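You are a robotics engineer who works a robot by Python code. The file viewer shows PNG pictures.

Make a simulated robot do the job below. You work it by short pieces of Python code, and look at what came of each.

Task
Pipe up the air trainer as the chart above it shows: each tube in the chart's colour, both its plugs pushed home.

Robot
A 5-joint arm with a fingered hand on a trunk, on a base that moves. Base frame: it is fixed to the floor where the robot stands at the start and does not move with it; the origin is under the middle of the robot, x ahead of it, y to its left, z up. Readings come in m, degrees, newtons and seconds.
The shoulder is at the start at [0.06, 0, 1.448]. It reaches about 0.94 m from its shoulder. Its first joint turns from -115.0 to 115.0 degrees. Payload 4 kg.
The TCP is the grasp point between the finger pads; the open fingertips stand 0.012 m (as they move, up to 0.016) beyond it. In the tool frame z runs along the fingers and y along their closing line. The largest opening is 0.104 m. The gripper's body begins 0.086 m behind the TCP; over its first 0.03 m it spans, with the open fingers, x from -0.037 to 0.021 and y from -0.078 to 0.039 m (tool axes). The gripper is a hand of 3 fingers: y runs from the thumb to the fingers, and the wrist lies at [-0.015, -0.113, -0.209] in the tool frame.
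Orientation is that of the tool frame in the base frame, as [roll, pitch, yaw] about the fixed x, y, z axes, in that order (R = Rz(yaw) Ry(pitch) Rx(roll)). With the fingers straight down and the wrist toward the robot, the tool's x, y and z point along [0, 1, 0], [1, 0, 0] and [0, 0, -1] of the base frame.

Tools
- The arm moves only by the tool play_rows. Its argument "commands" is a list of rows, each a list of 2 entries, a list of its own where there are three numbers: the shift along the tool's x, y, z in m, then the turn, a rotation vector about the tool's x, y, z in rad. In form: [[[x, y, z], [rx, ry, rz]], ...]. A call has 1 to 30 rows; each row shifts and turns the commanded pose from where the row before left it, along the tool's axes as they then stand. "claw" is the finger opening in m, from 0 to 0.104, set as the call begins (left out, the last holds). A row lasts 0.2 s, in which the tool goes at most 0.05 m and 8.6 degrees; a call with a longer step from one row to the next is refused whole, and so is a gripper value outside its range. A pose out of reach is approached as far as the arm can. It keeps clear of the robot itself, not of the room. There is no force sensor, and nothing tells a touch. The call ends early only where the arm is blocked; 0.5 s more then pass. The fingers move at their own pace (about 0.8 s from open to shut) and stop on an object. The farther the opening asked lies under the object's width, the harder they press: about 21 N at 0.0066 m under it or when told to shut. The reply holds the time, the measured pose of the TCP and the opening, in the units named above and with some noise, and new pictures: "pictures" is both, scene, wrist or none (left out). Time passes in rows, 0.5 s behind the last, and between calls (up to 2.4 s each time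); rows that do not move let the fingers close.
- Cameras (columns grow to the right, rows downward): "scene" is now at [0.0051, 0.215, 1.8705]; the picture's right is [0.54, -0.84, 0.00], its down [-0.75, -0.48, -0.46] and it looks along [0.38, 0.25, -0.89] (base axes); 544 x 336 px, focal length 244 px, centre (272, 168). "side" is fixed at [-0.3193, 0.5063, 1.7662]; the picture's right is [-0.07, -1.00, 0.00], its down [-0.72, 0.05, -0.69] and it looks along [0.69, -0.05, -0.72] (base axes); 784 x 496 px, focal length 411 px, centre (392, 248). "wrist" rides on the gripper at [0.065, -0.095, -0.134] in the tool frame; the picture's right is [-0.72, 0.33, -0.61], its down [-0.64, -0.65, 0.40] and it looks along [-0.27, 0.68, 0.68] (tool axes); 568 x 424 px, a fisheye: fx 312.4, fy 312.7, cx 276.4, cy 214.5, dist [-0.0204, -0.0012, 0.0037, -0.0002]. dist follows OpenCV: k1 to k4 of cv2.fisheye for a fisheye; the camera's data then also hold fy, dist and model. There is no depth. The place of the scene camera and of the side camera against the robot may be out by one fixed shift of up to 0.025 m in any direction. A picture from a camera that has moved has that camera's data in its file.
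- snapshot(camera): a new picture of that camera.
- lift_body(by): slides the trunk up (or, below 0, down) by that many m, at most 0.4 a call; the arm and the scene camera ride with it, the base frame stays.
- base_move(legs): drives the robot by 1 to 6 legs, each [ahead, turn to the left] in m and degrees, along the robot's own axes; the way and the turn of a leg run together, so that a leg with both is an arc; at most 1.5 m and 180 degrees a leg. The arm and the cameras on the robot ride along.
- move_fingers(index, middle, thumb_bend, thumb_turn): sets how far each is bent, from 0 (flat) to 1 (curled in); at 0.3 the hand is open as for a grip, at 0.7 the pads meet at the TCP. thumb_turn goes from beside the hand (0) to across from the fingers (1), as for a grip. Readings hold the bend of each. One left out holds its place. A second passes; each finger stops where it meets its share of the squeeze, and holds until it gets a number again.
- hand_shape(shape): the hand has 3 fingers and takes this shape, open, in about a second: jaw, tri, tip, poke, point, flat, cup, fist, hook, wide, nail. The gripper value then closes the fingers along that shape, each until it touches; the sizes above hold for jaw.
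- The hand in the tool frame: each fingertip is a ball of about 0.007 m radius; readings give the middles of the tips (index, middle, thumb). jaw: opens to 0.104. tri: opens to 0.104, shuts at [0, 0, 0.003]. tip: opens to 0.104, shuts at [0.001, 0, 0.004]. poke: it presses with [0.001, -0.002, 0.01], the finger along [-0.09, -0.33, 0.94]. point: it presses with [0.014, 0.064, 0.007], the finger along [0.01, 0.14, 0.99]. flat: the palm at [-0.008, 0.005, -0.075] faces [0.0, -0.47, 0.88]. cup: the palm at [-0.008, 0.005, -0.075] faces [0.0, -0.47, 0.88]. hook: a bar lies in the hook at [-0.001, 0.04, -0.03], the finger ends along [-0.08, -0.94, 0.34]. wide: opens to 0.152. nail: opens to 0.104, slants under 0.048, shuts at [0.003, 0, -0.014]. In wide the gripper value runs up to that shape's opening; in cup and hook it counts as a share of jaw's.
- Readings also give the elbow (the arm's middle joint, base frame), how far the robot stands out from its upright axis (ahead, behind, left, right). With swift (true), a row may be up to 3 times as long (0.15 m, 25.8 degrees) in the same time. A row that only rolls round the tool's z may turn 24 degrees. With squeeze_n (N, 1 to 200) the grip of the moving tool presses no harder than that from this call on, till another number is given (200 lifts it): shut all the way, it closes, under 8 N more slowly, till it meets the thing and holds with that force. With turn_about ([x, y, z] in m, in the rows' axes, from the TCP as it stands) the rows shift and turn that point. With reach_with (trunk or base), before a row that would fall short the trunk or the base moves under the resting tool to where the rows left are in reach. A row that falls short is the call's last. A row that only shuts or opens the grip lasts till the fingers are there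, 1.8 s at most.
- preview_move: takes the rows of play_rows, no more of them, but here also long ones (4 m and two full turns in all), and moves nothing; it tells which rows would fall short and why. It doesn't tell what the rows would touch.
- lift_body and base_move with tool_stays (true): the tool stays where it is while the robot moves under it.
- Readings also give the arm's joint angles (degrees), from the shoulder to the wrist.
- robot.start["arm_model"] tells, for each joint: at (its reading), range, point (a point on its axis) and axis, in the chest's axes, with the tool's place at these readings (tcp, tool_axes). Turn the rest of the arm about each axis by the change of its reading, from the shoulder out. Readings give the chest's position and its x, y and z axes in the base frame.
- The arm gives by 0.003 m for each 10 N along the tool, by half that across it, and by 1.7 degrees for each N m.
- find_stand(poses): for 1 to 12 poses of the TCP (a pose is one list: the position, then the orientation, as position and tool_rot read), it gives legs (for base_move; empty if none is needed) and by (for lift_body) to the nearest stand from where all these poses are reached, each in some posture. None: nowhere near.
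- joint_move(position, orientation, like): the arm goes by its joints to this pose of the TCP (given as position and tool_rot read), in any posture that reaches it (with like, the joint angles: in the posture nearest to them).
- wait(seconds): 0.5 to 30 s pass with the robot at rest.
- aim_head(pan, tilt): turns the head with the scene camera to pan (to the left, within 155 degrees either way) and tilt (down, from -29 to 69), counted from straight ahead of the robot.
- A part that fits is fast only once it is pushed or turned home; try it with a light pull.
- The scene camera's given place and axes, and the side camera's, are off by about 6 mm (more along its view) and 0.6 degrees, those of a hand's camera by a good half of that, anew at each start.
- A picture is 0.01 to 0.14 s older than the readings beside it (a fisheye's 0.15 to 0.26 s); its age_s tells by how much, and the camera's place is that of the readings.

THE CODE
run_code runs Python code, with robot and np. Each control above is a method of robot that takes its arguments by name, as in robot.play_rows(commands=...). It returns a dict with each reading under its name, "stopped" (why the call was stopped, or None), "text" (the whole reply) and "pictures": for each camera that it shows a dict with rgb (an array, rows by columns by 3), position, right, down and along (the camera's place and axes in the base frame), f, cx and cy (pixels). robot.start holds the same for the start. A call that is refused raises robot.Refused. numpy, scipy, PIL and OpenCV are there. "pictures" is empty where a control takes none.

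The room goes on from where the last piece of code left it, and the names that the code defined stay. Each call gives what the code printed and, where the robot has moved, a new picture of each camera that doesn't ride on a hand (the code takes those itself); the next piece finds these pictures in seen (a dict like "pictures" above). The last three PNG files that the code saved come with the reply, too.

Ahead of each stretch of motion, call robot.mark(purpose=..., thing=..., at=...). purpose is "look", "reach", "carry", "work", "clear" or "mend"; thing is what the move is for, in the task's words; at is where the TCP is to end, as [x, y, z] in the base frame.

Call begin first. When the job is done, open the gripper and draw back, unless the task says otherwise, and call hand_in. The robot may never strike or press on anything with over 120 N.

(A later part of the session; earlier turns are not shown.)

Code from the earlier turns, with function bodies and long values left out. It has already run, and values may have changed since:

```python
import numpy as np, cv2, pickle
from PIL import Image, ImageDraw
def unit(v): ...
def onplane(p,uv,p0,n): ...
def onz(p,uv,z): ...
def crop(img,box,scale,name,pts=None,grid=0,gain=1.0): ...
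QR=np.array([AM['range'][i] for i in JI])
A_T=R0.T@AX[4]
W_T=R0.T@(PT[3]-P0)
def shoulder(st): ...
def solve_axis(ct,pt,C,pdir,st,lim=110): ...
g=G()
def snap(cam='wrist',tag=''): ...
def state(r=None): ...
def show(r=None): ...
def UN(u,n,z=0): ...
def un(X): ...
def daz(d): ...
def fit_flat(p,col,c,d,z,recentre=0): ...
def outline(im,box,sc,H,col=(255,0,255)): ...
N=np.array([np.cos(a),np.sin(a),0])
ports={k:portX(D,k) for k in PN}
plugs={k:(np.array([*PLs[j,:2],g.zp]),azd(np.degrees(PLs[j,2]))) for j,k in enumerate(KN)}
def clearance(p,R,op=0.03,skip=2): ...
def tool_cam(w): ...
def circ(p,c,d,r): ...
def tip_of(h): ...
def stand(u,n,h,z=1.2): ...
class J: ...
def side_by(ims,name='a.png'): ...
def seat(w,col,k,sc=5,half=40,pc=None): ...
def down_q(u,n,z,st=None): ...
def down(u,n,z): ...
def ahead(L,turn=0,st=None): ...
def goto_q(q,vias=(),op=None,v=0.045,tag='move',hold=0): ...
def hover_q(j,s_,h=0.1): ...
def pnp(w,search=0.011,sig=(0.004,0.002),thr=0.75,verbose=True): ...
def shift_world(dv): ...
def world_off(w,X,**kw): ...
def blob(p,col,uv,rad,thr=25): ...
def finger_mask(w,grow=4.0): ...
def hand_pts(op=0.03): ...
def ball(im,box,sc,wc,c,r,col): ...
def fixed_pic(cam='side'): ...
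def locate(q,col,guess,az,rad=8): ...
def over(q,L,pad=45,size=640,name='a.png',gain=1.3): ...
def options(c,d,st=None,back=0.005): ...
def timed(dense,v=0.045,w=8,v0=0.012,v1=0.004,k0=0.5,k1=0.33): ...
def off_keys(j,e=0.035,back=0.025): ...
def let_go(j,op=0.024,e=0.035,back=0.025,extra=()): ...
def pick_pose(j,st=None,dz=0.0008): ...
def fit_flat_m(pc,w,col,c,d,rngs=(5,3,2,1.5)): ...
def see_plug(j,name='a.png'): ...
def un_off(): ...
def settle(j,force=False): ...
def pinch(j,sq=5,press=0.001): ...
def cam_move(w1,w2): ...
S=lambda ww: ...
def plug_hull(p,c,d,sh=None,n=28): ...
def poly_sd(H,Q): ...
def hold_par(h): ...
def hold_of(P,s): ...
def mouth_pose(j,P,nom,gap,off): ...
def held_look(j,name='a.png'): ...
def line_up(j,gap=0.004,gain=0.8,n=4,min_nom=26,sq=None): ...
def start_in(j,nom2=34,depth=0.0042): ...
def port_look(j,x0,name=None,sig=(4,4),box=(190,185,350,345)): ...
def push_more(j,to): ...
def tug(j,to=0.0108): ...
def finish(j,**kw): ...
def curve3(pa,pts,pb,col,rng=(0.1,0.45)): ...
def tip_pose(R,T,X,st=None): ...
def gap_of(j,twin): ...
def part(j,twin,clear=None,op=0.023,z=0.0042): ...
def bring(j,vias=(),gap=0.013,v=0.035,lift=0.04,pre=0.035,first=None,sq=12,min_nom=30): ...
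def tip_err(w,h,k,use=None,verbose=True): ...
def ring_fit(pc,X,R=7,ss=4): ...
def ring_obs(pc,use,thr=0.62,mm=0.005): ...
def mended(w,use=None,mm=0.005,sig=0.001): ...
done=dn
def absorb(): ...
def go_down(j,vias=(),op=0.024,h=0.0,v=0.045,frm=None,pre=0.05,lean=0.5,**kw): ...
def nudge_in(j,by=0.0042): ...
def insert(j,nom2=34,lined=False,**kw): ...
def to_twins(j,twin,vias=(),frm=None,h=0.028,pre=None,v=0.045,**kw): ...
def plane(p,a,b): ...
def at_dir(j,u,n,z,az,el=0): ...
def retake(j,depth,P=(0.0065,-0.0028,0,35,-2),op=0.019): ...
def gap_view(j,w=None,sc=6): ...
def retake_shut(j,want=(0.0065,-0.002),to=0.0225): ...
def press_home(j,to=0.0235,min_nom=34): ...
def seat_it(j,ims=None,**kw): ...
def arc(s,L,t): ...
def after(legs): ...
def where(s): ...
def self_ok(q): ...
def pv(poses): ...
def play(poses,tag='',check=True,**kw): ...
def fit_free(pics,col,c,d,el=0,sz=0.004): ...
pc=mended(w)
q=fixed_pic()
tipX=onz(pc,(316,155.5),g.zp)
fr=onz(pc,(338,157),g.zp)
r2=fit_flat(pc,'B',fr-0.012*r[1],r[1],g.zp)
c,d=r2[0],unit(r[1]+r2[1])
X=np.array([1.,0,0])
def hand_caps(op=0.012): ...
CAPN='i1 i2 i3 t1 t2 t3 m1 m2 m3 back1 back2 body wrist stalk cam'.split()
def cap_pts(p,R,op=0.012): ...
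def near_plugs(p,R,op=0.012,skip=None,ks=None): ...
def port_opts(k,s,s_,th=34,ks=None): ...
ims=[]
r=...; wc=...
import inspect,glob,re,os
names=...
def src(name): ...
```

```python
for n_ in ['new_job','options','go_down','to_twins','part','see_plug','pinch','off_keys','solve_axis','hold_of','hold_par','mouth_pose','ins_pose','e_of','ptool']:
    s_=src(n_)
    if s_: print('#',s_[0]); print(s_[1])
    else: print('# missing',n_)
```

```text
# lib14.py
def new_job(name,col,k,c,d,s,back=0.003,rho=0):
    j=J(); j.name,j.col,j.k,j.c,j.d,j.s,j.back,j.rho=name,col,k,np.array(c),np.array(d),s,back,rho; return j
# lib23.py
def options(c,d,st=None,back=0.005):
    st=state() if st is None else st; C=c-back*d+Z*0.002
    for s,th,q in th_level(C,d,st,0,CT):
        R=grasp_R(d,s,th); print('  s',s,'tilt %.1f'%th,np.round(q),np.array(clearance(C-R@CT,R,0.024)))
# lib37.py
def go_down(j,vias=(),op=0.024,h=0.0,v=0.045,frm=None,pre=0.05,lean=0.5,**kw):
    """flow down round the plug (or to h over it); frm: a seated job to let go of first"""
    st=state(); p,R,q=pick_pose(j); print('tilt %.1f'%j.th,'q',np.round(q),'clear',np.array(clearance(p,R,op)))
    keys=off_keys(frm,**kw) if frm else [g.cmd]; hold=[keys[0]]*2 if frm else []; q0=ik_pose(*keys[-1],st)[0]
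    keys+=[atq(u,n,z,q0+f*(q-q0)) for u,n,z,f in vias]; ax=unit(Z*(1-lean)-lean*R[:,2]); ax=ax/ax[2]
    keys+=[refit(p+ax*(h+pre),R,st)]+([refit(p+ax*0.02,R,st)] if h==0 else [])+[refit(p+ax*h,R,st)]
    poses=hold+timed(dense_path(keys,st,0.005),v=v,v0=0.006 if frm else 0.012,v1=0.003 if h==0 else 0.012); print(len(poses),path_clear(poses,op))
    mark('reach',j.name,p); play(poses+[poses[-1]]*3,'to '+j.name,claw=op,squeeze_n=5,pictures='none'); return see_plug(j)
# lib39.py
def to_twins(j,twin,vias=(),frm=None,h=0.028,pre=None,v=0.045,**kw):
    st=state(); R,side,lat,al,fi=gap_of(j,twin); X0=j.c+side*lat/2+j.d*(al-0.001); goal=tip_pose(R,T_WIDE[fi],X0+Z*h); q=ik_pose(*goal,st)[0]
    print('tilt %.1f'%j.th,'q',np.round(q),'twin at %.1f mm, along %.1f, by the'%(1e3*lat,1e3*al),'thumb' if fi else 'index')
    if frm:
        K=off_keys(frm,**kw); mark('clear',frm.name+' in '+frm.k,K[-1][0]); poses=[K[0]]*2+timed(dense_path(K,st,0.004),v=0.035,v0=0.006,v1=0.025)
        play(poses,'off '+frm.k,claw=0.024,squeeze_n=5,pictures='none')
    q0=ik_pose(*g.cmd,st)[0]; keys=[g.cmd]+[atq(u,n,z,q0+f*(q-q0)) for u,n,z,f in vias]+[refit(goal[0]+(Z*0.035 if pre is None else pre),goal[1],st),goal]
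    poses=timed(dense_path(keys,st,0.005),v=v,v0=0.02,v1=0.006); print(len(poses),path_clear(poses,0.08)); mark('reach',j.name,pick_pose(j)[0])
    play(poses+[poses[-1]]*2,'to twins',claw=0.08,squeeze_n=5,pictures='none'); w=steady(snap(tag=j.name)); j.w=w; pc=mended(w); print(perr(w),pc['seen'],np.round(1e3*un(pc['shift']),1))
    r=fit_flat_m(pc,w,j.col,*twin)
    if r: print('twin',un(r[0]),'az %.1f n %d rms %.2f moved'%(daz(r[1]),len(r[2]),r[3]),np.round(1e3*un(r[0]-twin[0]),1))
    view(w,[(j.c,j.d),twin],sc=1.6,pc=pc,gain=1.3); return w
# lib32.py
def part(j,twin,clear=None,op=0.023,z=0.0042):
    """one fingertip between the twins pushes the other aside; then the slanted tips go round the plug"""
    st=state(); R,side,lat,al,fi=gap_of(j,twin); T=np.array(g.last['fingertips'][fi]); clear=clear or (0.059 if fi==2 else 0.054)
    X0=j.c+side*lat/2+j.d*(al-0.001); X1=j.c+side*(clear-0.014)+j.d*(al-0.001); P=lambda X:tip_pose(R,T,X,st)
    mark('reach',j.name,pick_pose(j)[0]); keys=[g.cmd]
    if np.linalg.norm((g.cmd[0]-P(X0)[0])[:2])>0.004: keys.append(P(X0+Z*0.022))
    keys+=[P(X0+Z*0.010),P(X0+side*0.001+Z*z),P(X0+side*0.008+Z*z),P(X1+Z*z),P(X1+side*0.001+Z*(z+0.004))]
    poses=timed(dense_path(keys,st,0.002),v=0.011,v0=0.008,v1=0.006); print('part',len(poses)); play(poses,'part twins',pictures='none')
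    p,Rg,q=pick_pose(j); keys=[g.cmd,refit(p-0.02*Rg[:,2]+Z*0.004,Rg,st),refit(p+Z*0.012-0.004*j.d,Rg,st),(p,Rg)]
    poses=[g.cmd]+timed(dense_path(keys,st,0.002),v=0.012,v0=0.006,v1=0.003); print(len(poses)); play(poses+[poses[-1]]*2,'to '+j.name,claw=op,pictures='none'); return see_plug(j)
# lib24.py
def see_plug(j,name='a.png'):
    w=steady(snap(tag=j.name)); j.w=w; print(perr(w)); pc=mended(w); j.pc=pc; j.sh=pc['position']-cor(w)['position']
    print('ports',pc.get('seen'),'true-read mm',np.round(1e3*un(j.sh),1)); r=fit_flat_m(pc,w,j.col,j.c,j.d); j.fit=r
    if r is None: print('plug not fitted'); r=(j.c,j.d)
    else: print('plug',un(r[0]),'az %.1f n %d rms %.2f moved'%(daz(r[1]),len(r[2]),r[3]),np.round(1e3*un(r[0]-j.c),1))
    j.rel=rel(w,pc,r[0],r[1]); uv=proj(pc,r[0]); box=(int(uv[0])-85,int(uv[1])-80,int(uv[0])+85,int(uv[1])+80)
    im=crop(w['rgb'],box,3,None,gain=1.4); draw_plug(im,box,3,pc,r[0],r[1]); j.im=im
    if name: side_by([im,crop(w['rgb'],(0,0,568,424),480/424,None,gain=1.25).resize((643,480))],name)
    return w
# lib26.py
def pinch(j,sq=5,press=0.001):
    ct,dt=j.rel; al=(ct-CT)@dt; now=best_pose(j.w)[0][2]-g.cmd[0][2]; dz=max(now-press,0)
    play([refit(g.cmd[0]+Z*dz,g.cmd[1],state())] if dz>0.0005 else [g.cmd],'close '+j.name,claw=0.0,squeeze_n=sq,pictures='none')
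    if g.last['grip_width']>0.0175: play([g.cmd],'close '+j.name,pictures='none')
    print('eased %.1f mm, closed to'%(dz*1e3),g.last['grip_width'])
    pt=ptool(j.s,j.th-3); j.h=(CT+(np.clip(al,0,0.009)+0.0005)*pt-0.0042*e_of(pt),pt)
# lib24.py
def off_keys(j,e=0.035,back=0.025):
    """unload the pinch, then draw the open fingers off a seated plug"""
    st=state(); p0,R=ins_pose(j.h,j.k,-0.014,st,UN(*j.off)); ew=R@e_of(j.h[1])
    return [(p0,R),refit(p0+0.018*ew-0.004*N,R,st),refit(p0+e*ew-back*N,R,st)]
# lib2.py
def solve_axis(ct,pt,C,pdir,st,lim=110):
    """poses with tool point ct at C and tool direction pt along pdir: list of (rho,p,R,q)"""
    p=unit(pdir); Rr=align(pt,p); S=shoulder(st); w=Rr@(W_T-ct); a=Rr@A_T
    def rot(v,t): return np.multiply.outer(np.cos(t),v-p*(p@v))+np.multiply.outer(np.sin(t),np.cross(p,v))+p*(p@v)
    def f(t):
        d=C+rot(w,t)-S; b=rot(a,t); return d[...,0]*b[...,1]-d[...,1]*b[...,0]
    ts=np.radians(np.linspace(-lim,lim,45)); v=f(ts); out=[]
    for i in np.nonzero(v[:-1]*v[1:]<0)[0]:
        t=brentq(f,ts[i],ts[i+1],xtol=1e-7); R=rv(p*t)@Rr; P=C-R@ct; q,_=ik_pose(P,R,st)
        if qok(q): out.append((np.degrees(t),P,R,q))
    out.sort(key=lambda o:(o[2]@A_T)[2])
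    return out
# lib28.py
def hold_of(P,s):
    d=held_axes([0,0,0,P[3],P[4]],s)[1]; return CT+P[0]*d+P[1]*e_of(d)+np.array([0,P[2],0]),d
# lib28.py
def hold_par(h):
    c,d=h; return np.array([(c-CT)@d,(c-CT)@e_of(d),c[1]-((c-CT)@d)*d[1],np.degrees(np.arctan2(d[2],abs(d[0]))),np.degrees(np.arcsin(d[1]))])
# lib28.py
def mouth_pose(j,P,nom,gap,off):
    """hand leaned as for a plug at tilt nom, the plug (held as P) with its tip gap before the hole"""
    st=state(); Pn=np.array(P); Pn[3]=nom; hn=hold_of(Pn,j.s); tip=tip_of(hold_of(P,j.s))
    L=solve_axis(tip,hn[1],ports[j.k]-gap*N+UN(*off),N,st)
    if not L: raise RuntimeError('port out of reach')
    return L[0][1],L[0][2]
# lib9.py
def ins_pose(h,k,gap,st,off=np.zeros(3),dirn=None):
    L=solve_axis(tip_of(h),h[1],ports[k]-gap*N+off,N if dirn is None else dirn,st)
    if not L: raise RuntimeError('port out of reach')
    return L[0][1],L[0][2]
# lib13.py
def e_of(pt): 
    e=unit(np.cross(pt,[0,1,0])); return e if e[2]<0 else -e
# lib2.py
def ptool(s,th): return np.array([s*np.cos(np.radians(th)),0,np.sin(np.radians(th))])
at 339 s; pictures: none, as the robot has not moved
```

```python
for n_ in ['stand','after','where','self_ok','drive','atq','refit','blend','timed','dense_path','play','path_clear','clearance','state','ik_pose','show','snap','side_by','over','fit_free','held_look']:
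    s_=src(n_)
    if s_: print('#',s_[0]); print(s_[1])
    else: print('# missing',n_)
```

```text
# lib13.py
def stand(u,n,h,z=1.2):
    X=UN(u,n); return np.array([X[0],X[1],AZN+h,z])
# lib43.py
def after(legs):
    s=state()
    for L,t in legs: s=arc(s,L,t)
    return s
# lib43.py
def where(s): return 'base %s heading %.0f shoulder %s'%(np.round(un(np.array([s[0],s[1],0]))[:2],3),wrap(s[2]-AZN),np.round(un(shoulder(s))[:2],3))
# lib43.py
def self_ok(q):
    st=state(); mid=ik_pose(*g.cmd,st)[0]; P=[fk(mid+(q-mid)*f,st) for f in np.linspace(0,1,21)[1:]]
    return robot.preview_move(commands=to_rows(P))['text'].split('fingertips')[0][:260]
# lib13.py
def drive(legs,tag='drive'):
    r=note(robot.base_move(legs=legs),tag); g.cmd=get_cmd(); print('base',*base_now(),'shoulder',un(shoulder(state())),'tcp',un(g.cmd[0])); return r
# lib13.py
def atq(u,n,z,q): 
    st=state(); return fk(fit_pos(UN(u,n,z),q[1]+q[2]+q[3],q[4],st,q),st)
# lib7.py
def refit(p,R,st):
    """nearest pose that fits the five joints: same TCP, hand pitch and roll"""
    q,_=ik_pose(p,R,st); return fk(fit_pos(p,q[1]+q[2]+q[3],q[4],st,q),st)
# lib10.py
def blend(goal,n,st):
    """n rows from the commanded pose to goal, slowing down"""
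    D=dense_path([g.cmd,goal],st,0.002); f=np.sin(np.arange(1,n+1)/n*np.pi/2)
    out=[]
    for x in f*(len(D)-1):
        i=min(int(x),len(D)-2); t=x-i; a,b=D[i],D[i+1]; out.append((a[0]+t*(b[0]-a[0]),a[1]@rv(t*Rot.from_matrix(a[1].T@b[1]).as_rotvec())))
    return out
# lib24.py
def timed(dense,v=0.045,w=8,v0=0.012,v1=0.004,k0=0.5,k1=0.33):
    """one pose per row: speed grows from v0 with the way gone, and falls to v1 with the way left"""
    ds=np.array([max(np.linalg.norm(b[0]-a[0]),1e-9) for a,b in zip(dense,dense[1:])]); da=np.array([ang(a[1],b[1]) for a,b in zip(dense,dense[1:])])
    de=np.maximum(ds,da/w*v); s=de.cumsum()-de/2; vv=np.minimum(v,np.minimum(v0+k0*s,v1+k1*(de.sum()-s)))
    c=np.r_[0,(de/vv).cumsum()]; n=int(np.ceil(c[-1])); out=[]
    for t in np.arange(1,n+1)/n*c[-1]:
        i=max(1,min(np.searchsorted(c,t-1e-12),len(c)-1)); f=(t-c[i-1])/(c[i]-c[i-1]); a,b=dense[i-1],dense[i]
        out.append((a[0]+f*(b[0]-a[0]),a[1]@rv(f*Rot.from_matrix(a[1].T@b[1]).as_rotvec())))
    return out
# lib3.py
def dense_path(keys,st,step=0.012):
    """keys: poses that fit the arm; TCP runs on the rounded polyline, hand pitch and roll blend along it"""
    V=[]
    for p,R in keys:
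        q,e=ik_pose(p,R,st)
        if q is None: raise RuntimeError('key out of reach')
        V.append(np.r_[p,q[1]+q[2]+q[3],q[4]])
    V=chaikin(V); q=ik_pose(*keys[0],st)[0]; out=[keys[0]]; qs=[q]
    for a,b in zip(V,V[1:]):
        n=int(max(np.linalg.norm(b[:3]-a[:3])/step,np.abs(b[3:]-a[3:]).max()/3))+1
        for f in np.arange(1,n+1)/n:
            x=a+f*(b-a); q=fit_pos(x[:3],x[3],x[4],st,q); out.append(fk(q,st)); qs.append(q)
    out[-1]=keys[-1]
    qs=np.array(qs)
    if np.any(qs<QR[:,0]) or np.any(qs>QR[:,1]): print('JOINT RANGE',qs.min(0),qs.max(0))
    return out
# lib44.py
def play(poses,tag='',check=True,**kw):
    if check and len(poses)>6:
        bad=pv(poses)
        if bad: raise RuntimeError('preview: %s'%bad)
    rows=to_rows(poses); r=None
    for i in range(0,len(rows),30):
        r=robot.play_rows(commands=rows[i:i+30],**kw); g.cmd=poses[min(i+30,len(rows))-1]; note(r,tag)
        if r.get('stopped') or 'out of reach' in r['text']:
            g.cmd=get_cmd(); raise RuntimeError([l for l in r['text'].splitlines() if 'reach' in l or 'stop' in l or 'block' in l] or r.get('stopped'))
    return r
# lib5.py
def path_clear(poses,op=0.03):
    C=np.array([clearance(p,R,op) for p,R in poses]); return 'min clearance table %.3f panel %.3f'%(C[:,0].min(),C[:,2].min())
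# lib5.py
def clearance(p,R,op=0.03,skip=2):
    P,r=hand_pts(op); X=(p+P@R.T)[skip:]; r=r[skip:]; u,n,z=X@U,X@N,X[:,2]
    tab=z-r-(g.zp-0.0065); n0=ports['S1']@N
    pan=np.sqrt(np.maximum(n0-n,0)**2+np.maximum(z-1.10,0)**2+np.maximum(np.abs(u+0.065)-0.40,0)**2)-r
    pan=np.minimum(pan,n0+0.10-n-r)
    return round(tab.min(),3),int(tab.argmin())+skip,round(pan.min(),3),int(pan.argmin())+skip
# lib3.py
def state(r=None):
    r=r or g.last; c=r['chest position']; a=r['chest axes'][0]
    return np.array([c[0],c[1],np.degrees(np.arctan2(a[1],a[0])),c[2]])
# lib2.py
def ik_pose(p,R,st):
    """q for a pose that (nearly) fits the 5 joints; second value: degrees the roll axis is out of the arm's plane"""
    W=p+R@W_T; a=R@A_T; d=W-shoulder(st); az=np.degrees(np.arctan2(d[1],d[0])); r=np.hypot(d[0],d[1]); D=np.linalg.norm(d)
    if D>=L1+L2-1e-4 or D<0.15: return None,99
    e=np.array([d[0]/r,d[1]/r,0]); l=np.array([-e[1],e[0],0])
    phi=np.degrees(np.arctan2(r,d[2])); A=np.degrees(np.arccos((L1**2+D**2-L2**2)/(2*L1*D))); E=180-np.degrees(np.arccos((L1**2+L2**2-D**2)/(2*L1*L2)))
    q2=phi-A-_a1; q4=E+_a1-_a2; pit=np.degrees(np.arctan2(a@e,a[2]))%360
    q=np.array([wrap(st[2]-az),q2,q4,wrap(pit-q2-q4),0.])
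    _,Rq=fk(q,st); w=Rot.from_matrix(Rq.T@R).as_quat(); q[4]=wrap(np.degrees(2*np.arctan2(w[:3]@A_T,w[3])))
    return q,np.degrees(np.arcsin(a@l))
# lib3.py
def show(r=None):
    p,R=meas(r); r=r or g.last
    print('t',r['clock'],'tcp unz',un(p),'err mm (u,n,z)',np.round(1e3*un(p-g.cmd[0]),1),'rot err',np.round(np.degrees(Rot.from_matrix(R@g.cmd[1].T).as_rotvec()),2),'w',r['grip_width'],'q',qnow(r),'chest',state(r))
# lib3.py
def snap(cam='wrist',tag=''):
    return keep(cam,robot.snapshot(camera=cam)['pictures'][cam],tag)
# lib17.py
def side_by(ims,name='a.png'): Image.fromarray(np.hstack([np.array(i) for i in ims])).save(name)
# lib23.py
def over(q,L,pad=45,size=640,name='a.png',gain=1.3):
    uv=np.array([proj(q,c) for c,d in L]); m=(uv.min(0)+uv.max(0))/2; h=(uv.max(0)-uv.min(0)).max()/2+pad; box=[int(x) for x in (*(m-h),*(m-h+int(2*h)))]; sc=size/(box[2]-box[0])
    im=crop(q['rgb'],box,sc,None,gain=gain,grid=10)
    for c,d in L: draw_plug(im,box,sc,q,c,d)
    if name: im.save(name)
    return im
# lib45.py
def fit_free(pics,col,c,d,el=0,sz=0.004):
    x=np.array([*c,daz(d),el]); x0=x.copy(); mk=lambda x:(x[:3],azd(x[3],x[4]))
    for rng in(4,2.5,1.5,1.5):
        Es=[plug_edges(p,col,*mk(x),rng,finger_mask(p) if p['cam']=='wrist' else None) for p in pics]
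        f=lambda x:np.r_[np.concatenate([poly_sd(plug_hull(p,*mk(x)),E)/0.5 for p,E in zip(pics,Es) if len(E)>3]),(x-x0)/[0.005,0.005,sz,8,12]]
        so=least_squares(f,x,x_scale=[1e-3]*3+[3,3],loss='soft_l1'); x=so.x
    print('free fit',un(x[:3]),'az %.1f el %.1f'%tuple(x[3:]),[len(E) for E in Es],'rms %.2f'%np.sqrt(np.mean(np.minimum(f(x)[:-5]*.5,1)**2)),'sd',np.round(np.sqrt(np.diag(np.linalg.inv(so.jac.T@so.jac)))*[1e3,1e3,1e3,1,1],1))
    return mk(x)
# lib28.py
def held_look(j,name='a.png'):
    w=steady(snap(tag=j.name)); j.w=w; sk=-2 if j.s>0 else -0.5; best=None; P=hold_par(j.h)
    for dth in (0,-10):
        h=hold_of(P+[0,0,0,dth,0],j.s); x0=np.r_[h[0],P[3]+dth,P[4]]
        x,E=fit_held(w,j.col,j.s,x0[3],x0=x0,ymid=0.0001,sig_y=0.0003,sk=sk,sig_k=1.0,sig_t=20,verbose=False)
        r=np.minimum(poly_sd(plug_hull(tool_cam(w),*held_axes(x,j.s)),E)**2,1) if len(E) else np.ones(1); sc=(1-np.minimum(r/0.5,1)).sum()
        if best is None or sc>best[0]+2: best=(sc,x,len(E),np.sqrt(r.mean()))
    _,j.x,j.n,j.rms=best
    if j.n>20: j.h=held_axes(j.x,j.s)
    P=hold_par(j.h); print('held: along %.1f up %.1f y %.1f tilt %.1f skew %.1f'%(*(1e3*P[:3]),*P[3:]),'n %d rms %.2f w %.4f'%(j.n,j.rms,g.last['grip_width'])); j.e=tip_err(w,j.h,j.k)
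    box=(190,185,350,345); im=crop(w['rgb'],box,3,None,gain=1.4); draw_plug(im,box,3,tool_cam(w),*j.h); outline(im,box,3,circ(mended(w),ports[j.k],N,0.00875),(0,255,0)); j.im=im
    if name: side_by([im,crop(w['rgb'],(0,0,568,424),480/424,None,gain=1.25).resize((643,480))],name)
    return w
at 339 s; pictures: none, as the robot has not moved
```

```python
qs=snap('side'); qc=snap('scene'); qw=snap('wrist')
Image.fromarray(qs['rgb']).resize((1568,992),Image.LANCZOS).save('a.png')
Image.fromarray(qc['rgb']).resize((1088,672),Image.LANCZOS).save('b.png')
Image.fromarray(qw['rgb']).resize((1136,848),Image.LANCZOS).save('c.png')
print(done); print({k:(un(v[0]),round(daz(v[1]))) for k,v in plugs.items()})
print(where(state())); show()
```

```text
{'SV_A': 'Y', 'SD_A': 'Y', 'VV_P': 'B', 'S3': 'B', 'S2': 'B', 'CV_P': 'B', 'S1': 'B', 'SV_P': 'B', 'PG_IN': 'B'}
{'B1a': (array([-0.4144,  0.7019,  0.7868]), 36), 'B1b': (array([-0.4   ,  0.609 ,  0.7868]), 47), 'R1a': (array([-0.4721,  0.6114,  0.7868]), -24), 'R1b': (array([-0.442 ,  0.5962,  0.7868]), -28), 'B2a': (array([-0.5666,  0.5176,  0.7868]), 66), 'B2b': (array([-0.4821,  0.4787,  0.7868]), 95), 'Y1a': (array([-0.2634,  0.6417,  0.7866]), -20), 'Y1b': (array([-0.2353,  0.621 ,  0.7866]), -41), 'G1a': (array([-0.2908,  0.4761,  0.7866]), -118), 'G1b': (array([-0.3021,  0.4411,  0.7866]), -121), 'B3a': (array([-0.1866,  0.7154,  0.7868]), 32), 'B3b': (array([-0.0967,  0.7388,  0.7868]), 28), 'R2a': (array([-0.0357,  0.6579,  0.7868]), -44), 'R2b': (array([-0.0464,  0.5698,  0.7866]), -61), 'Y2a': (array([0.0708, 0.524 , 0.7868]), 69), 'Y2b': (array([0.0545, 0.4871, 0.7868]), 72), 'G2a': (array([0.1693, 0.5728, 0.7868]), 26), 'G2b': (array([0.1962, 0.6026, 0.7868]), 31), 'B4a': (array([0.2277, 0.7238, 0.7868]), 12), 'B4b':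 (array([0.2617, 0.5864, 0.7868]), 79), 'Y1d': (array([-0.3143,  0.6541,  0.7868]), -76)}
base [0.474 0.023] heading -54 shoulder [0.522 0.058]
t 339.2 tcp unz [0.1529 0.7507 0.8311] err mm (u,n,z) [0.1 1.5 0.7] rot err [0.03 0.   0.05] w 0.0045 q [-81.8  81.   48.6  21.3 144. ] chest [  0.2827  -0.3806 -20.5118   1.1986]
at 339 s; pictures: a.png, b.png, c.png
```

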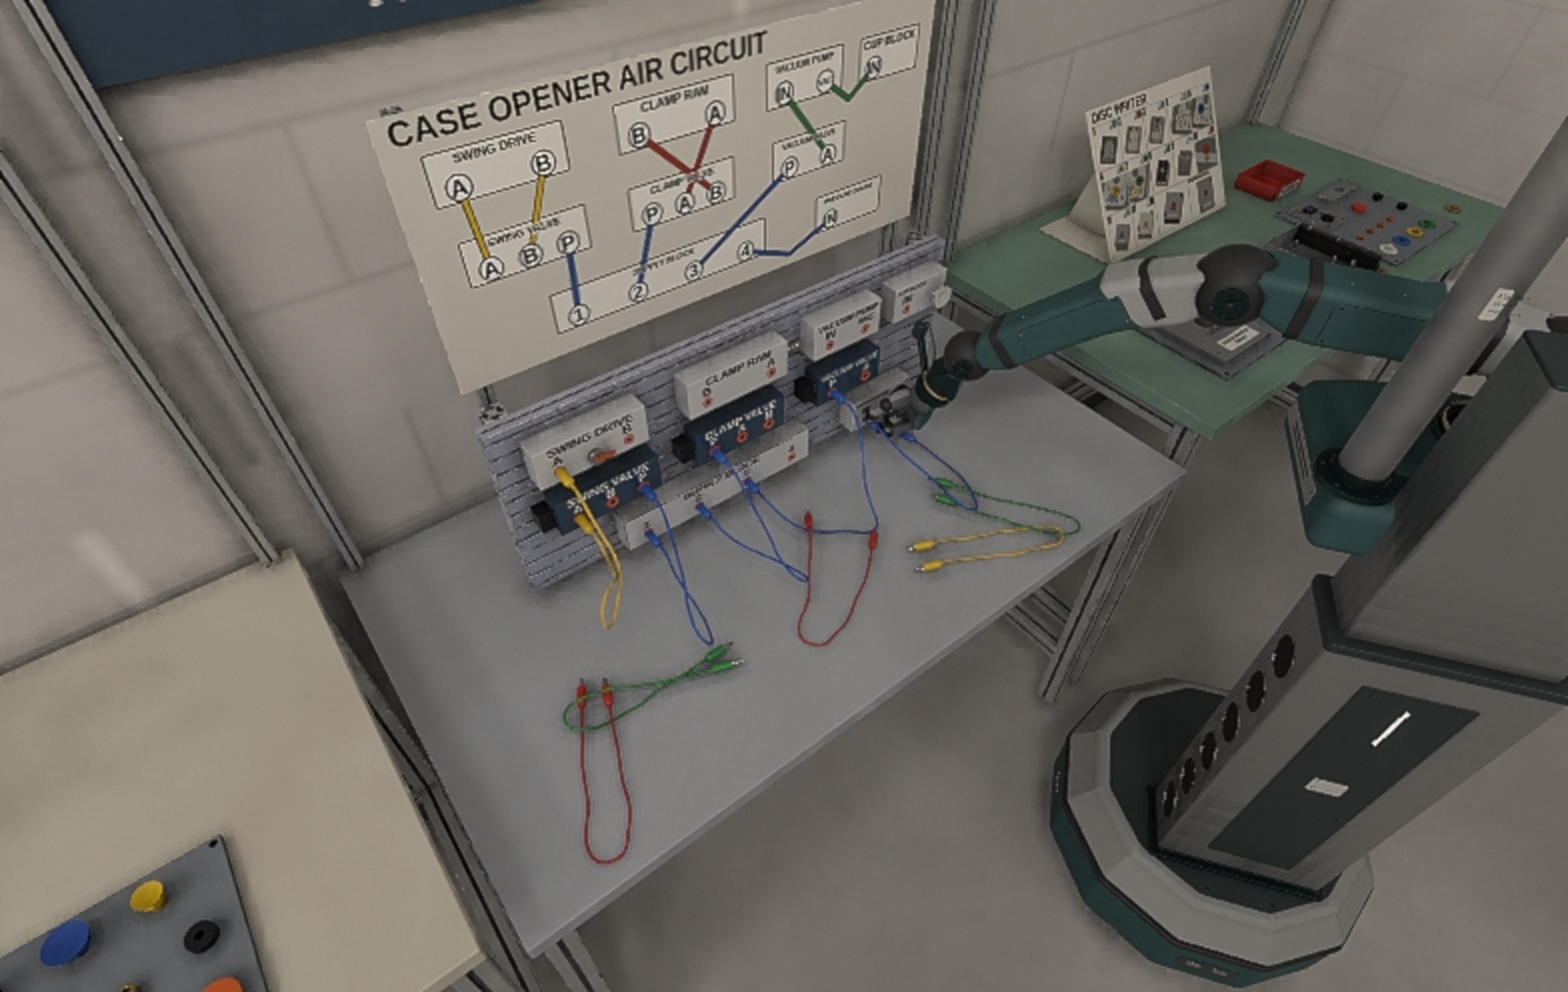

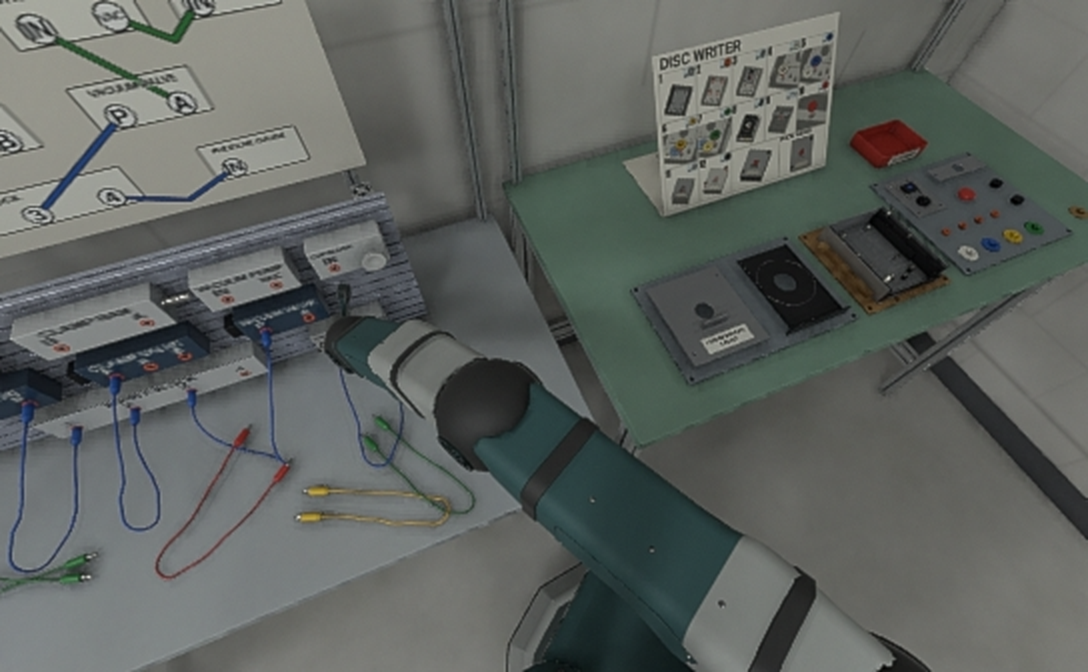

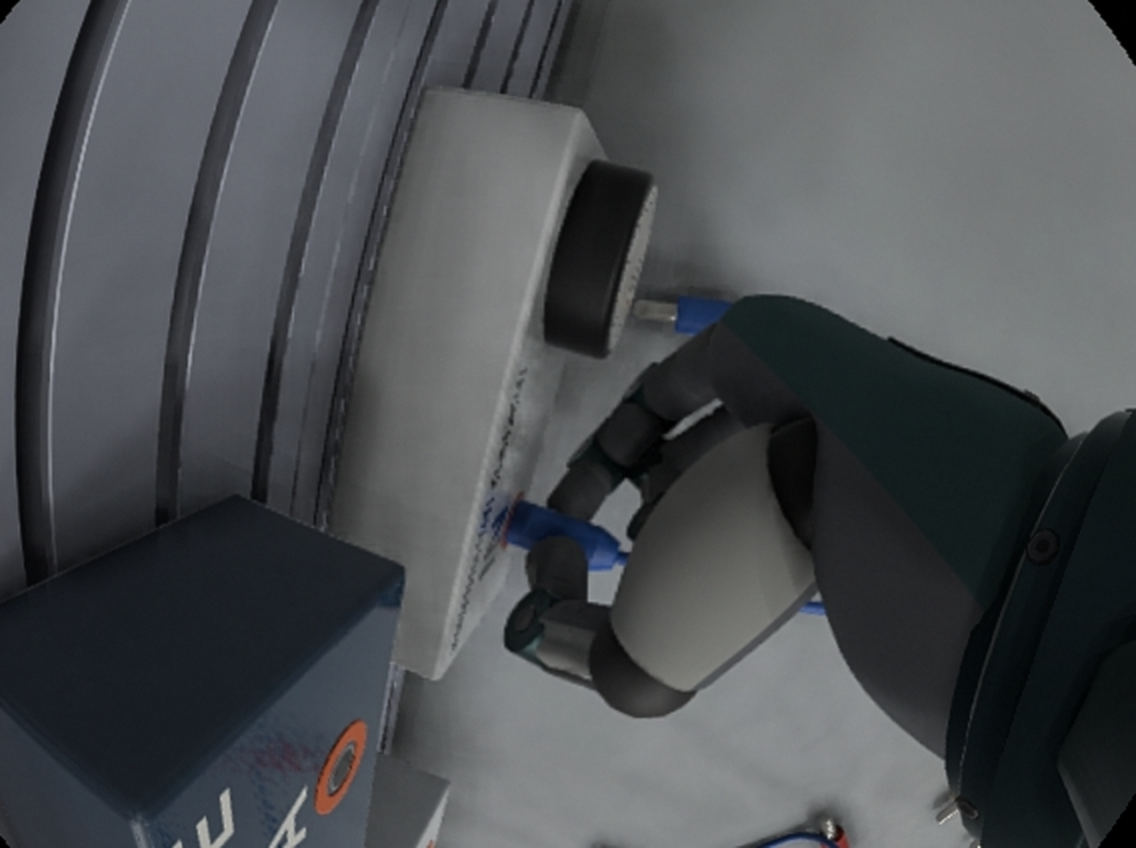

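```python
def sh_stand(u,n=0.10,z=1.2,h=0):
    """stand whose shoulder is at (u,n)"""
    s_=stand(u,n,h,z); d=UN(u,n)-shoulder(s_); s_[0]+=d[0]; s_[1]+=d[1]; return s_
for k,ks in (('CV_A',['CV_P','S3','S2']),('CV_A',['CV_P','CV_B','S3','S2']),('CV_B',['CV_P','S3','S4']),('CV_B',['CV_P','CV_A','S3','S4']),('SV_B',['SV_A','SV_P','S1','SD_A'])):
    print(k,ks)
    for s in (1,-1):
        for du in (-0.3,-0.15,0,0.15,0.3):
            u=un(ports[k])[0]+du
            print('   du %.2f'%du,end=''); port_opts(k,s,sh_stand(u),34,ks)
```

```text
0.009 19.   ] [] | open []
   du 0.00   CV_A s 1 rho 41 [  2.  51.  92.  11. 110.] [ 0.13   6.     0.008 19.   ] [] | open []
   du 0.15   CV_A s 1 rho 48 [-12.  53.  89.  11. 125.] [ 0.125  6.     0.008 19.   ] [] | open []
   du 0.30   CV_A s 1 rho 55 [-24.  58.  78.  15. 139.] [ 0.12   6.     0.008 19.   ] [] | open []
   du -0.30   CV_A s -1 rho -54 [  22.   60.   71.   20. -137.] [0.124 4.    0.004 7.   ] ['CV_P plug m3 -13', 'CV_P tube back1 -7 @51'] | open ['CV_P plug m3 -13', 'CV_P tube back1 -7 @51']
   du -0.15   CV_A s -1 rho -47 [  10.   54.   82.   16. -123.] [0.128 2.    0.004 7.   ] ['CV_P plug m3 -13', 'CV_P tube i3 -5 @42'] | open ['CV_P plug m3 -13', 'CV_P tube back1 -3 @51']
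   du 0.00   CV_A s -1 rho -41 [  -3.   53.   85.   16. -109.] [0.132 2.    0.004 7.   ] ['CV_P plug m3 -10', 'CV_P tube i3 -8 @38'] | open ['CV_P plug m3 -10', 'CV_P tube i3 -6 @38']
   du 0.15   CV_A s -1 rho -34 [-15.  55.  79.  18. -95.] [0.135 2.    0.004 7.   ] ['CV_P plug i3 -10', 'CV_P tube i3 -11 @34'] | open ['CV_P plug i3 -9', 'CV_P tube i3 -9 @34']
   du 0.30   CV_A s -1 rho -28 [-27.  63.  64.  23. -82.] [0.139 2.    0.004 7.   ] ['CV_P plug i3 -12', 'CV_P tube i3 -10 @31'] | open ['CV_P plug i3 -13', 'CV_P tube i3 -11 @31']
CV_A ['CV_P', 'CV_B', 'S3', 'S2']
   du -0.30   CV_A s 1 rho 27 [27. 60. 73. 17. 82.] [ 0.139  2.     0.008 19.   ] ['CV_B plug i3 -14', 'CV_B tube i3 -7 @31'] | open ['CV_B plug i3 -14', 'CV_B tube i3 -7 @31']
   du -0.15   CV_A s 1 rho 34 [15. 53. 87. 12. 95.] [ 0.135  6.     0.009 19.   ] ['CV_B plug i3 -13', 'CV_B tube i3 -10 @31'] | open ['CV_B plug i3 -11', 'CV_B tube i3 -8 @31']
   du 0.00   CV_A s 1 rho 41 [  2.  51.  92.  11. 110.] [ 0.13   6.     0.008 19.   ] ['CV_B plug i3 -10', 'CV_B tube m3 -10 @53'] | open ['CV_B plug i3 -8', 'CV_B tube m3 -10 @53']
   du 0.15   CV_A s 1 rho 48 [-12.  53.  89.  11. 125.] [ 0.125  6.     0.008 19.   ] ['CV_B plug i3 -6', 'CV_B tube back2 -13 @66'] | open ['CV_B plug i3 -4', 'CV_B tube back2 -13 @66']
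   du 0.30   CV_A s 1 rho 55 [-24.  58.  78.  15. 139.] [ 0.12   6.     0.008 19.   ] ['CV_B plug i3 -1', 'CV_B tube back2 -18 @66'] | open ['CV_B plug back1 1', 'CV_B tube back2 -18 @66']
   du -0.30   CV_A s -1 rho -54 [  22.   60.   71.   20. -137.] [0.124 4.    0.004 7.   ] ['CV_P plug m3 -13', 'CV_P tube back1 -7 @51'] | open ['CV_P plug m3 -13', 'CV_P tube back1 -7 @51']
   du -0.15   CV_A s -1 rho -47 [  10.   54.   82.   16. -123.] [0.128 2.    0.004 7.   ] ['CV_P plug m3 -13', 'CV_P tube i3 -5 @42'] | open ['CV_P plug m3 -13', 'CV_P tube back1 -3 @51']
   du 0.00   CV_A s -1 rho -41 [  -3.   53.   85.   16. -109.] [0.132 2.    0.004 7.   ] ['CV_P plug m3 -10', 'CV_P tube i3 -8 @38'] | open ['CV_P plug m3 -10', 'CV_P tube i3 -6 @38']
   du 0.15   CV_A s -1 rho -34 [-15.  55.  79.  18. -95.] [0.135 2.    0.004 7.   ] ['CV_P plug i3 -10', 'CV_P tube i3 -11 @34'] | open ['CV_P plug i3 -9', 'CV_P tube i3 -9 @34']
   du 0.30   CV_A s -1 rho -28 [-27.  63.  64.  23. -82.] [0.139 2.    0.004 7.   ] ['CV_P plug i3 -12', 'CV_P tube i3 -10 @31'] | open ['CV_P plug i3 -13', 'CV_P tube i3 -11 @31']
CV_B ['CV_P', 'S3', 'S4']
   du -0.30   CV_B s 1 rho 27 [27. 60. 73. 17. 82.] [ 0.139  2.     0.008 19.   ] [] | open []
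   du -0.15   CV_B s 1 rho 34 [15. 53. 87. 12. 95.] [ 0.135  6.     0.009 19.   ] [] | open []
   du 0.00   CV_B s 1 rho 41 [  2.  51.  92.  11. 110.] [ 0.13   6.     0.008 19.   ] [] | open []
   du 0.15   CV_B s 1 rho 48 [-12.  53.  89.  11. 125.] [ 0.125  6.     0.008 19.   ] [] | open []
   du 0.30   CV_B s 1 rho 55 [-24.  58.  78.  15. 139.] [ 0.12   6.     0.008 19.   ] [] | open []
   du -0.30   CV_B s -1 rho -54 [  22.   60.   71.   20. -137.] [0.124 4.    0.004 7.   ] ['CV_P plug back2 9'] | open ['CV_P plug back2 9']
   du -0.15   CV_B s -1 rho -47 [  10.   54.   82.   16. -123.] [0.128 2.    0.004 7.   ] [] | open []
   du 0.00   CV_B s -1 rho -41 [  -3.   53.   85.   16. -109.] [0.132 2.    0.004 7.   ] [] | open []
   du 0.15   CV_B s -1 rho -34 [-15.  55.  79.  18. -95.] [0.135 2.    0.004 7.   ] [] | open []
   du 0.30   CV_B s -1 rho -28 [-27.  63.  64.  23. -82.] [0.139 2.    0.004 7.   ] [] | open []
CV_B ['CV_P', 'CV_A', 'S3', 'S4']
   du -0.30   CV_B s 1 rho 27 [27. 60. 73. 17. 82.] [ 0.139  2.     0.008 19.   ] [] | open []
   du -0.15   CV_B s 1 rho 34 [15. 53. 87. 12. 95.] [ 0.135  6.     0.009 19.   ] [] | open []
   du 0.00   CV_B s 1 rho 41 [  2.  51.  92.  11. 110.] [ 0.13   6.     0.008 19.   ] [] | open []
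   du 0.15   CV_B s 1 rho 48 [-12.  53.  89.  11. 125.] [ 0.125  6.     0.008 19.   ] [] | open []
   du 0.30   CV_B s 1 rho 55 [-24.  58.  78.  15. 139.] [ 0.12   6.     0.008 19.   ] [] | open []
   du -0.30   CV_B s -1 rho -54 [  22.   60.   71.   20. -137.] [0.124 4.    0.004 7.   ] ['CV_P plug back2 9', 'CV_A plug m3 -13', 'CV_A tube back1 -7 @51'] | open ['CV_P plug back2 9', 'CV_A plug m3 -13', 'CV_A tube back1 -7 @51']
   du -0.15   CV_B s -1 rho -47 [  10.   54.   82.   16. -123.] [0.128 2.    0.004 7.   ] ['CV_A plug m3 -13', 'CV_A tube i3 -5 @42'] | open ['CV_A plug m3 -13', 'CV_A tube back1 -3 @51']
   du 0.00   CV_B s -1 rho -41 [  -3.   53.   85.   16. -109.] [0.132 2.    0.004 7.   ] ['CV_A plug m3 -10', 'CV_A tube i3 -8 @38'] | open ['CV_A plug m3 -10', 'CV_A tube i3 -6 @38']
   du 0.15   CV_B s -1 rho -34 [-15.  55.  79.  18. -95.] [0.135 2.    0.004 7.   ] ['CV_A plug i3 -10', 'CV_A tube i3 -11 @34'] | open ['CV_A plug i3 -9', 'CV_A tube i3 -9 @34']
   du 0.30   CV_B s -1 rho -28 [-27.  63.  64.  23. -82.] [0.139 2.    0.004 7.   ] ['CV_A plug i3 -12', 'CV_A tube i3 -10 @31'] | open ['CV_A plug i3 -13', 'CV_A tube i3 -11 @31']
SV_B ['SV_A', 'SV_P', 'S1', 'SD_A']
   du -0.30   SV_B s 1 rho 27 [27. 60. 73. 17. 82.] [ 0.139  2.     0.008 19.   ] ['SV_P plug i3 -14', 'SV_P tube i3 -7 @31'] | open ['SV_P plug i3 -14', 'SV_P tube i3 -7 @31']
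   du -0.15   SV_B s 1 rho 34 [15. 53. 87. 12. 95.] [ 0.135  6.     0.009 19.   ] ['SV_P plug i3 -13', 'SV_P tube i3 -10 @31'] | open ['SV_P plug i3 -11', 'SV_P tube i3 -8 @31']
   du 0.00   SV_B s 1 rho 41 [  2.  51.  92.  11. 110.] [ 0.13   6.     0.008 19.   ] ['SV_P plug i3 -10', 'SV_P tube m3 -10 @53'] | open ['SV_P plug i3 -8', 'SV_P tube m3 -10 @53']
   du 0.15   SV_B s 1 rho 48 [-12.  53.  89.  11. 125.] [ 0.125  6.     0.008 19.   ] ['SV_P plug i3 -6', 'SV_P tube back2 -13 @66'] | open ['SV_P plug i3 -4', 'SV_P tube back2 -13 @66']
   du 0.30   SV_B s 1 rho 55 [-24.  58.  78.  15. 139.] [ 0.12   6.     0.008 19.   ] ['SV_P plug i3 -1', 'SV_P tube back2 -18 @66'] | open ['SV_P plug back1 1', 'SV_P tube back2 -18 @66']
   du -0.30   SV_B s -1 rho -54 [  22.   60.   71.   20. -137.] [0.124 4.    0.004 7.   ] ['SV_A plug m3 -13', 'SV_A tube back1 -7 @51', 'SD_A plug body -9', 'SD_A tube body -32 @65'] | open ['SV_A plug m3 -13', 'SV_A tube back1 -7 @51', 'SD_A plug body -9', 'SD_A tube body -32 @65']
   du -0.15   SV_B s -1 rho -47 [  10.   54.   82.   16. -123.] [0.128 2.    0.004 7.   ] ['SV_A plug m3 -13', 'SV_A tube i3 -5 @42', 'SD_A plug body -6', 'SD_A tube body -20 @60'] | open ['SV_A plug m3 -13', 'SV_A tube back1 -3 @51', 'SD_A plug body -6', 'SD_A tube body -20 @60']
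   du 0.00   SV_B s -1 rho -41 [  -3.   53.   85.   16. -109.] [0.132 2.    0.004 7.   ] ['SV_A plug m3 -10', 'SV_A tube i3 -8 @38', 'SD_A plug body 0', 'SD_A tube body -10 @60'] | open ['SV_A plug m3 -10', 'SV_A tube i3 -6 @38', 'SD_A plug body 0', 'SD_A tube body -10 @60']
   du 0.15   SV_B s -1 rho -34 [-15.  55.  79.  18. -95.] [0.135 2.    0.004 7.   ] ['SV_A plug i3 -10', 'SV_A tube i3 -11 @34', 'SD_A plug back2 7', 'SD_A tube back2 -6 @55'] | open ['SV_A plug i3 -9', 'SV_A tube i3 -9 @34', 'SD_A plug back2 7', 'SD_A tube back2 -6 @55']
   du 0.30   SV_B s -1 rho -28 [-27.  63.  64.  23. -82.] [0.139 2.    0.004 7.   ] ['SV_A plug i3 -12', 'SV_A tube i3 -10 @31', 'SD_A plug back2 8', 'SD_A tube back2 -1 @55'] | open ['SV_A plug i3 -13', 'SV_A tube i3 -11 @31', 'SD_A plug back2 8', 'SD_A tube back2 -1 @55']
at 339 s; pictures: none, as the robot has not moved
```

```python
print(QR, W_T, A_T)
def gaps_to(p,R,op,ks):
    X,r,n=cap_pts(p,R,op); best=[(1,''),(1,'')]
    for k in ks:
        V=X-ports[k]; t=-V@N
        for i_,(lo,hi,rr) in enumerate(((0,.027,.0065),(.031,.09,.002))):
            dd=np.linalg.norm(V+np.outer(np.clip(t,lo,hi),N),axis=1)-r-rr; i=dd.argmin()
            if dd[i]<best[i_][0]: best[i_]=(dd[i],'%s/%s'%(k,CAPN[n[i]])+('@%.0f'%(1e3*np.clip(t[i],lo,hi)) if i_ else ''))
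    return best
def scan(k,s,ks,dus,ths=(26,34,42,50),n=0.12,al=0.006):
    for du in dus:
        s_=sh_stand(un(ports[k])[0]+du,n); line='%s s%d du %.2f'%(k,s,du)
        for th in ths:
            h=hold_of([al,-0.003,0,th,0],s); L=solve_axis(tip_of(h),h[1],ports[k]+0.0145*N,N,s_)
            if not L: line+=' | %d --'%th; continue
            rho,p,R,q=L[0]; b=gaps_to(p,R,0.012,ks); line+=' | %d: rho %.0f q5 %.0f %s %.0f %s %.0f'%(th,rho,q[4],b[0][1],b[0][0]*1e3,b[1][1],b[1][0]*1e3)
        print(line)
scan('SV_B',1,['SV_A','SV_P','SD_A','S1'],(-0.35,0,0.2,0.3,0.4,0.5,0.6))
scan('SV_B',-1,['SV_A','SV_P','SD_A','S1'],(-0.35,0,0.2,0.4,0.5,0.6))
```

```text
[[-112.  112.]
 [ -18.  155.]
 [   2.  147.]
 [-115.  115.]
 [-172.  172.]] [-0.0151 -0.1135 -0.2092] [0.     0.6018 0.7986]
SV_B s1 du -0.35 | 26: rho 27 q5 72 SV_P/i3 -13 SV_P/i3@31 -6 | 34: rho 24 q5 76 SV_P/i3 -13 SV_P/i3@31 -7 | 42: rho 22 q5 80 SV_P/i3 -13 SV_P/i3@32 -7 | 50: rho 21 q5 84 SV_P/i3 -11 SV_P/i3@31 -8
SV_B s1 du 0.00 | 26: rho 39 q5 104 SV_P/i3 -13 SV_P/i3@31 -8 | 34: rho 41 q5 110 SV_P/i3 -9 SV_P/m3@55 -10 | 42: rho 44 q5 116 SV_P/i3 -3 SV_P/back2@73 -14 | 50: rho 48 q5 124 SV_P/i3 4 SV_P/back1@63 -13
SV_B s1 du 0.20 | 26: rho 46 q5 124 SV_P/i3 -8 SV_P/m3@51 -11 | 34: rho 51 q5 131 SV_P/i3 -3 SV_P/back2@68 -16 | 42: rho 57 q5 139 SV_P/i3 5 SV_P/back2@77 -16 | 50: rho 64 q5 148 SV_P/back1 12 SV_P/back1@68 -17
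SV_B s1 du 0.30 | 26: rho 50 q5 133 SV_P/i3 -6 SV_P/back2@62 -9 | 34: rho 56 q5 140 SV_P/i3 1 SV_P/back2@68 -18 | 42: rho 63 q5 149 SV_P/back1 6 SV_P/back2@82 -16 | 50: rho 72 q5 159 SV_P/back1 14 SV_P/back1@74 -16
SV_B s1 du 0.40 | 26: rho 54 q5 141 SV_P/i3 -3 SV_P/back2@62 -12 | 34: rho 61 q5 149 SV_P/back1 1 SV_P/back2@72 -16 | 42: rho 70 q5 158 SV_P/back1 8 SV_P/back2@82 -17 | 50: rho 80 q5 170 SV_P/back1 17 SV_P/back1@79 -13
SV_B s1 du 0.50 | 26: rho 57 q5 148 SV_P/back1 -2 SV_P/back2@62 -13 | 34: rho 66 q5 157 SV_P/back1 2 SV_P/back2@72 -16 | 42: rho 77 q5 167 SV_P/back1 10 SV_P/back2@86 -19 | 50 --
SV_B s1 du 0.60 | 26 -- | 34 -- | 42 -- | 50 --
SV_B s-1 du -0.35 | 26: rho -51 q5 -135 SD_A/body -19 SD_A/body@49 -28 | 34: rho -57 q5 -142 SV_A/m3 -10 SD_A/body@67 -37 | 42: rho -64 q5 -151 SV_A/m3 -3 SD_A/body@86 -35 | 50: rho -73 q5 -161 SV_A/m2 5 SD_A/body@90 -20
SV_B s-1 du 0.00 | 26: rho -39 q5 -103 SV_A/i3 -10 SD_A/body@49 -9 | 34: rho -41 q5 -109 SV_A/m3 -10 SD_A/body@62 -9 | 42: rho -43 q5 -115 SV_A/m3 -12 SD_A/body@80 -8 | 50: rho -47 q5 -122 SV_A/m3 -11 SV_A/back1@65 -15
SV_B s-1 du 0.20 | 26: rho -32 q5 -85 SV_A/i3 -12 SV_A/i3@33 -10 | 34: rho -32 q5 -89 SV_A/i3 -9 SV_A/i3@36 -11 | 42: rho -32 q5 -94 SV_A/i3 -6 SV_A/i3@44 -10 | 50: rho -33 q5 -99 SV_A/m3 -5 SV_A/i3@52 -10
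SV_B s-1 du 0.40 | 26: rho -25 q5 -70 SV_A/i3 -12 SV_A/i3@31 -8 | 34: rho -22 q5 -73 SV_A/i3 -12 SV_A/i3@33 -7 | 42: rho -20 q5 -77 SV_A/i3 -11 SV_A/i3@31 -7 | 50: rho -17 q5 -80 SV_A/i3 -9 SV_A/i3@32 -7
SV_B s-1 du 0.50 | 26 -- | 34: rho -18 q5 -66 SV_A/i3 -11 SV_A/i3@31 -7 | 42: rho -13 q5 -69 SV_A/i3 -9 SV_A/i3@31 -5 | 50: rho -9 q5 -71 SV_A/i3 -7 SV_A/i3@32 -4
SV_B s-1 du 0.60 | 26 -- | 34 -- | 42 -- | 50 --
at 339 s; pictures: none, as the robot has not moved
```

```python
def avg(cam,n=6):
    P=[snap(cam) for _ in range(n)]; p=dict(P[0]); p['rgb']=np.mean([x['rgb'].astype(float) for x in P],0).round().astype(np.uint8); return p
qs=avg('side'); qc=avg('scene')
a=crop(qs['rgb'],(365,225,465,330),8,None,gain=1.35,grid=10); b=crop(qc['rgb'],(70,185,170,290),8,None,gain=1.35,grid=10)
side_by([a,b])
for n_ in ['fit_flat','fit_flat_m','pick_pose','th_level','grasp_R','tip_err','port_look','mended','absorb','pnp','onz']:
    s_=src(n_)
    if s_: print('#',s_[0]); print(s_[1])
```

```text
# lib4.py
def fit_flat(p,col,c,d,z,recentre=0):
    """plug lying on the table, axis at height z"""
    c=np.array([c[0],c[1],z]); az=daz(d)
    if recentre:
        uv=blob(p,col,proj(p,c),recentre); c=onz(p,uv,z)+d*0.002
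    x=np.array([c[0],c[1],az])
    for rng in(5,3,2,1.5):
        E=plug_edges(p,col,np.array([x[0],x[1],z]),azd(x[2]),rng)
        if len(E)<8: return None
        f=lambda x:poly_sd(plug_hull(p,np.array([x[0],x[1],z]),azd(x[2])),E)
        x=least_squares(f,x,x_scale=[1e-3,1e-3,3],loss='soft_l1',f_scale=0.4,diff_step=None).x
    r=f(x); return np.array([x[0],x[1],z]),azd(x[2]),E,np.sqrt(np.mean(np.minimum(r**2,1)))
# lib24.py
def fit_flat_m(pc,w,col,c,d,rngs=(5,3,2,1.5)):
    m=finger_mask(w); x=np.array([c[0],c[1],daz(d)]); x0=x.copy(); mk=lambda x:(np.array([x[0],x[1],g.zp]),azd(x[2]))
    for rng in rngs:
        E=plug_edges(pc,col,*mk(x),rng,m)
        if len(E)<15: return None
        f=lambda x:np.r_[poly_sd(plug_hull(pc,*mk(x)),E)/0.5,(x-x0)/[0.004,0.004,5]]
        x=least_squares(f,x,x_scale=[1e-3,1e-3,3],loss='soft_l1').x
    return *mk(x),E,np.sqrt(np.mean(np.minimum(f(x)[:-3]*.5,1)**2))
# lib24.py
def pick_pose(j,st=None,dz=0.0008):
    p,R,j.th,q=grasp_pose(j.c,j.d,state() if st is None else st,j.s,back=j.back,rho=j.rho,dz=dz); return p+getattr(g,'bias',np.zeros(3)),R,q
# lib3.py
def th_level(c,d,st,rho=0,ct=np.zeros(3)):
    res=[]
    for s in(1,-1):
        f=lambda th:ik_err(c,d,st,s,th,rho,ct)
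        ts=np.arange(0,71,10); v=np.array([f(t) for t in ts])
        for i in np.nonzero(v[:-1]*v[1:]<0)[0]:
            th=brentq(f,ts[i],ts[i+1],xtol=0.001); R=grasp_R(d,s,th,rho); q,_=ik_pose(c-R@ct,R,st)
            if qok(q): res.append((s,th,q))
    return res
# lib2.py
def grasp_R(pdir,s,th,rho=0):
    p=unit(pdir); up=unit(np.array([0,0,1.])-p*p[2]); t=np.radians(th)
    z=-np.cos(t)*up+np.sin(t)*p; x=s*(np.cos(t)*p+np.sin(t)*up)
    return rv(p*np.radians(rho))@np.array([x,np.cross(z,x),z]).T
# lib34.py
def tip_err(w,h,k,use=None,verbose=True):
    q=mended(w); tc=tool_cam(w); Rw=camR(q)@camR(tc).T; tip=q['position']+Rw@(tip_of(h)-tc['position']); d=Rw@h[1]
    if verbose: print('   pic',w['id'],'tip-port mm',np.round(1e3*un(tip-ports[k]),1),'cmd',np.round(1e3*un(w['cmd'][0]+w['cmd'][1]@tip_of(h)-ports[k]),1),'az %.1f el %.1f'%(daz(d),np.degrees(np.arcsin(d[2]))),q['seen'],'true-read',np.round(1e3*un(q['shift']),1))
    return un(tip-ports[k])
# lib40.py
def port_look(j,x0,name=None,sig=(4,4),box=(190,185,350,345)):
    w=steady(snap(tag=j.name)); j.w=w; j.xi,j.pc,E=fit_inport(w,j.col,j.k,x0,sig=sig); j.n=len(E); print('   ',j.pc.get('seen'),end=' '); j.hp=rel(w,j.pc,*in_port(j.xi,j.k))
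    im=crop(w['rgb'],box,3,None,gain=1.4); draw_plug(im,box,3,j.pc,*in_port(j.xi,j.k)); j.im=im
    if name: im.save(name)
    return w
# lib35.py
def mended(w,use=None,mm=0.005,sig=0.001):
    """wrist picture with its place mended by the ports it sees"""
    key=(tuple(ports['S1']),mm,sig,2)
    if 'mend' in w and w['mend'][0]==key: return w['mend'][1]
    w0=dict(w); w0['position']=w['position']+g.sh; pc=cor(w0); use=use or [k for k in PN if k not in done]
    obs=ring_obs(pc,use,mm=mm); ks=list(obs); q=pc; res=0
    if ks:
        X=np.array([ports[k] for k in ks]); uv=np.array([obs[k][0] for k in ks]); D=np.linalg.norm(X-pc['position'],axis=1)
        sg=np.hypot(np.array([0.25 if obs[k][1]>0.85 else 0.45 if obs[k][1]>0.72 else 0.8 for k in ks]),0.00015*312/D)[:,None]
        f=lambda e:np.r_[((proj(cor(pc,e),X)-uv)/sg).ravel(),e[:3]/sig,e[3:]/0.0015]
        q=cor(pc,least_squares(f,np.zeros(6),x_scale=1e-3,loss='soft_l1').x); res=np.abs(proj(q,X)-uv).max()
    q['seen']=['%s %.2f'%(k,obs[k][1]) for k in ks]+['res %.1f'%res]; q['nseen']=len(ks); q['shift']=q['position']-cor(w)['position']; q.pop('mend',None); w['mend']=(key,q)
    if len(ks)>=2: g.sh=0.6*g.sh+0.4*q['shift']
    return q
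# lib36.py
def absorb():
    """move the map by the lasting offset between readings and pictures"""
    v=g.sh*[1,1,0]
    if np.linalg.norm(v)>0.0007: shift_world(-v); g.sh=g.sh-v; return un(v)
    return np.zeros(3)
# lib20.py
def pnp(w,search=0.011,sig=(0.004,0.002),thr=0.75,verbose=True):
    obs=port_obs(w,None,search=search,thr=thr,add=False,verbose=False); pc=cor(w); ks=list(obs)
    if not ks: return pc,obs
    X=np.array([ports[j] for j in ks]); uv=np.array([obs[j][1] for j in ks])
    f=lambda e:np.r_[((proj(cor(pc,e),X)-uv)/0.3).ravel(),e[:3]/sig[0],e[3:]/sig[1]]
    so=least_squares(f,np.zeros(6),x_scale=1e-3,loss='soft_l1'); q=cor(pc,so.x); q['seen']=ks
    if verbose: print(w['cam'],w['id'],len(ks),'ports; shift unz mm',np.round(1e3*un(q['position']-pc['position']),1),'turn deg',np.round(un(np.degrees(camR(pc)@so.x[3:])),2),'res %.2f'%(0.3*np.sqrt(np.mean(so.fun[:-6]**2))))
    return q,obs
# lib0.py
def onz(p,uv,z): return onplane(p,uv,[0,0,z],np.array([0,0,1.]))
at 339 s; pictures: a.png
```

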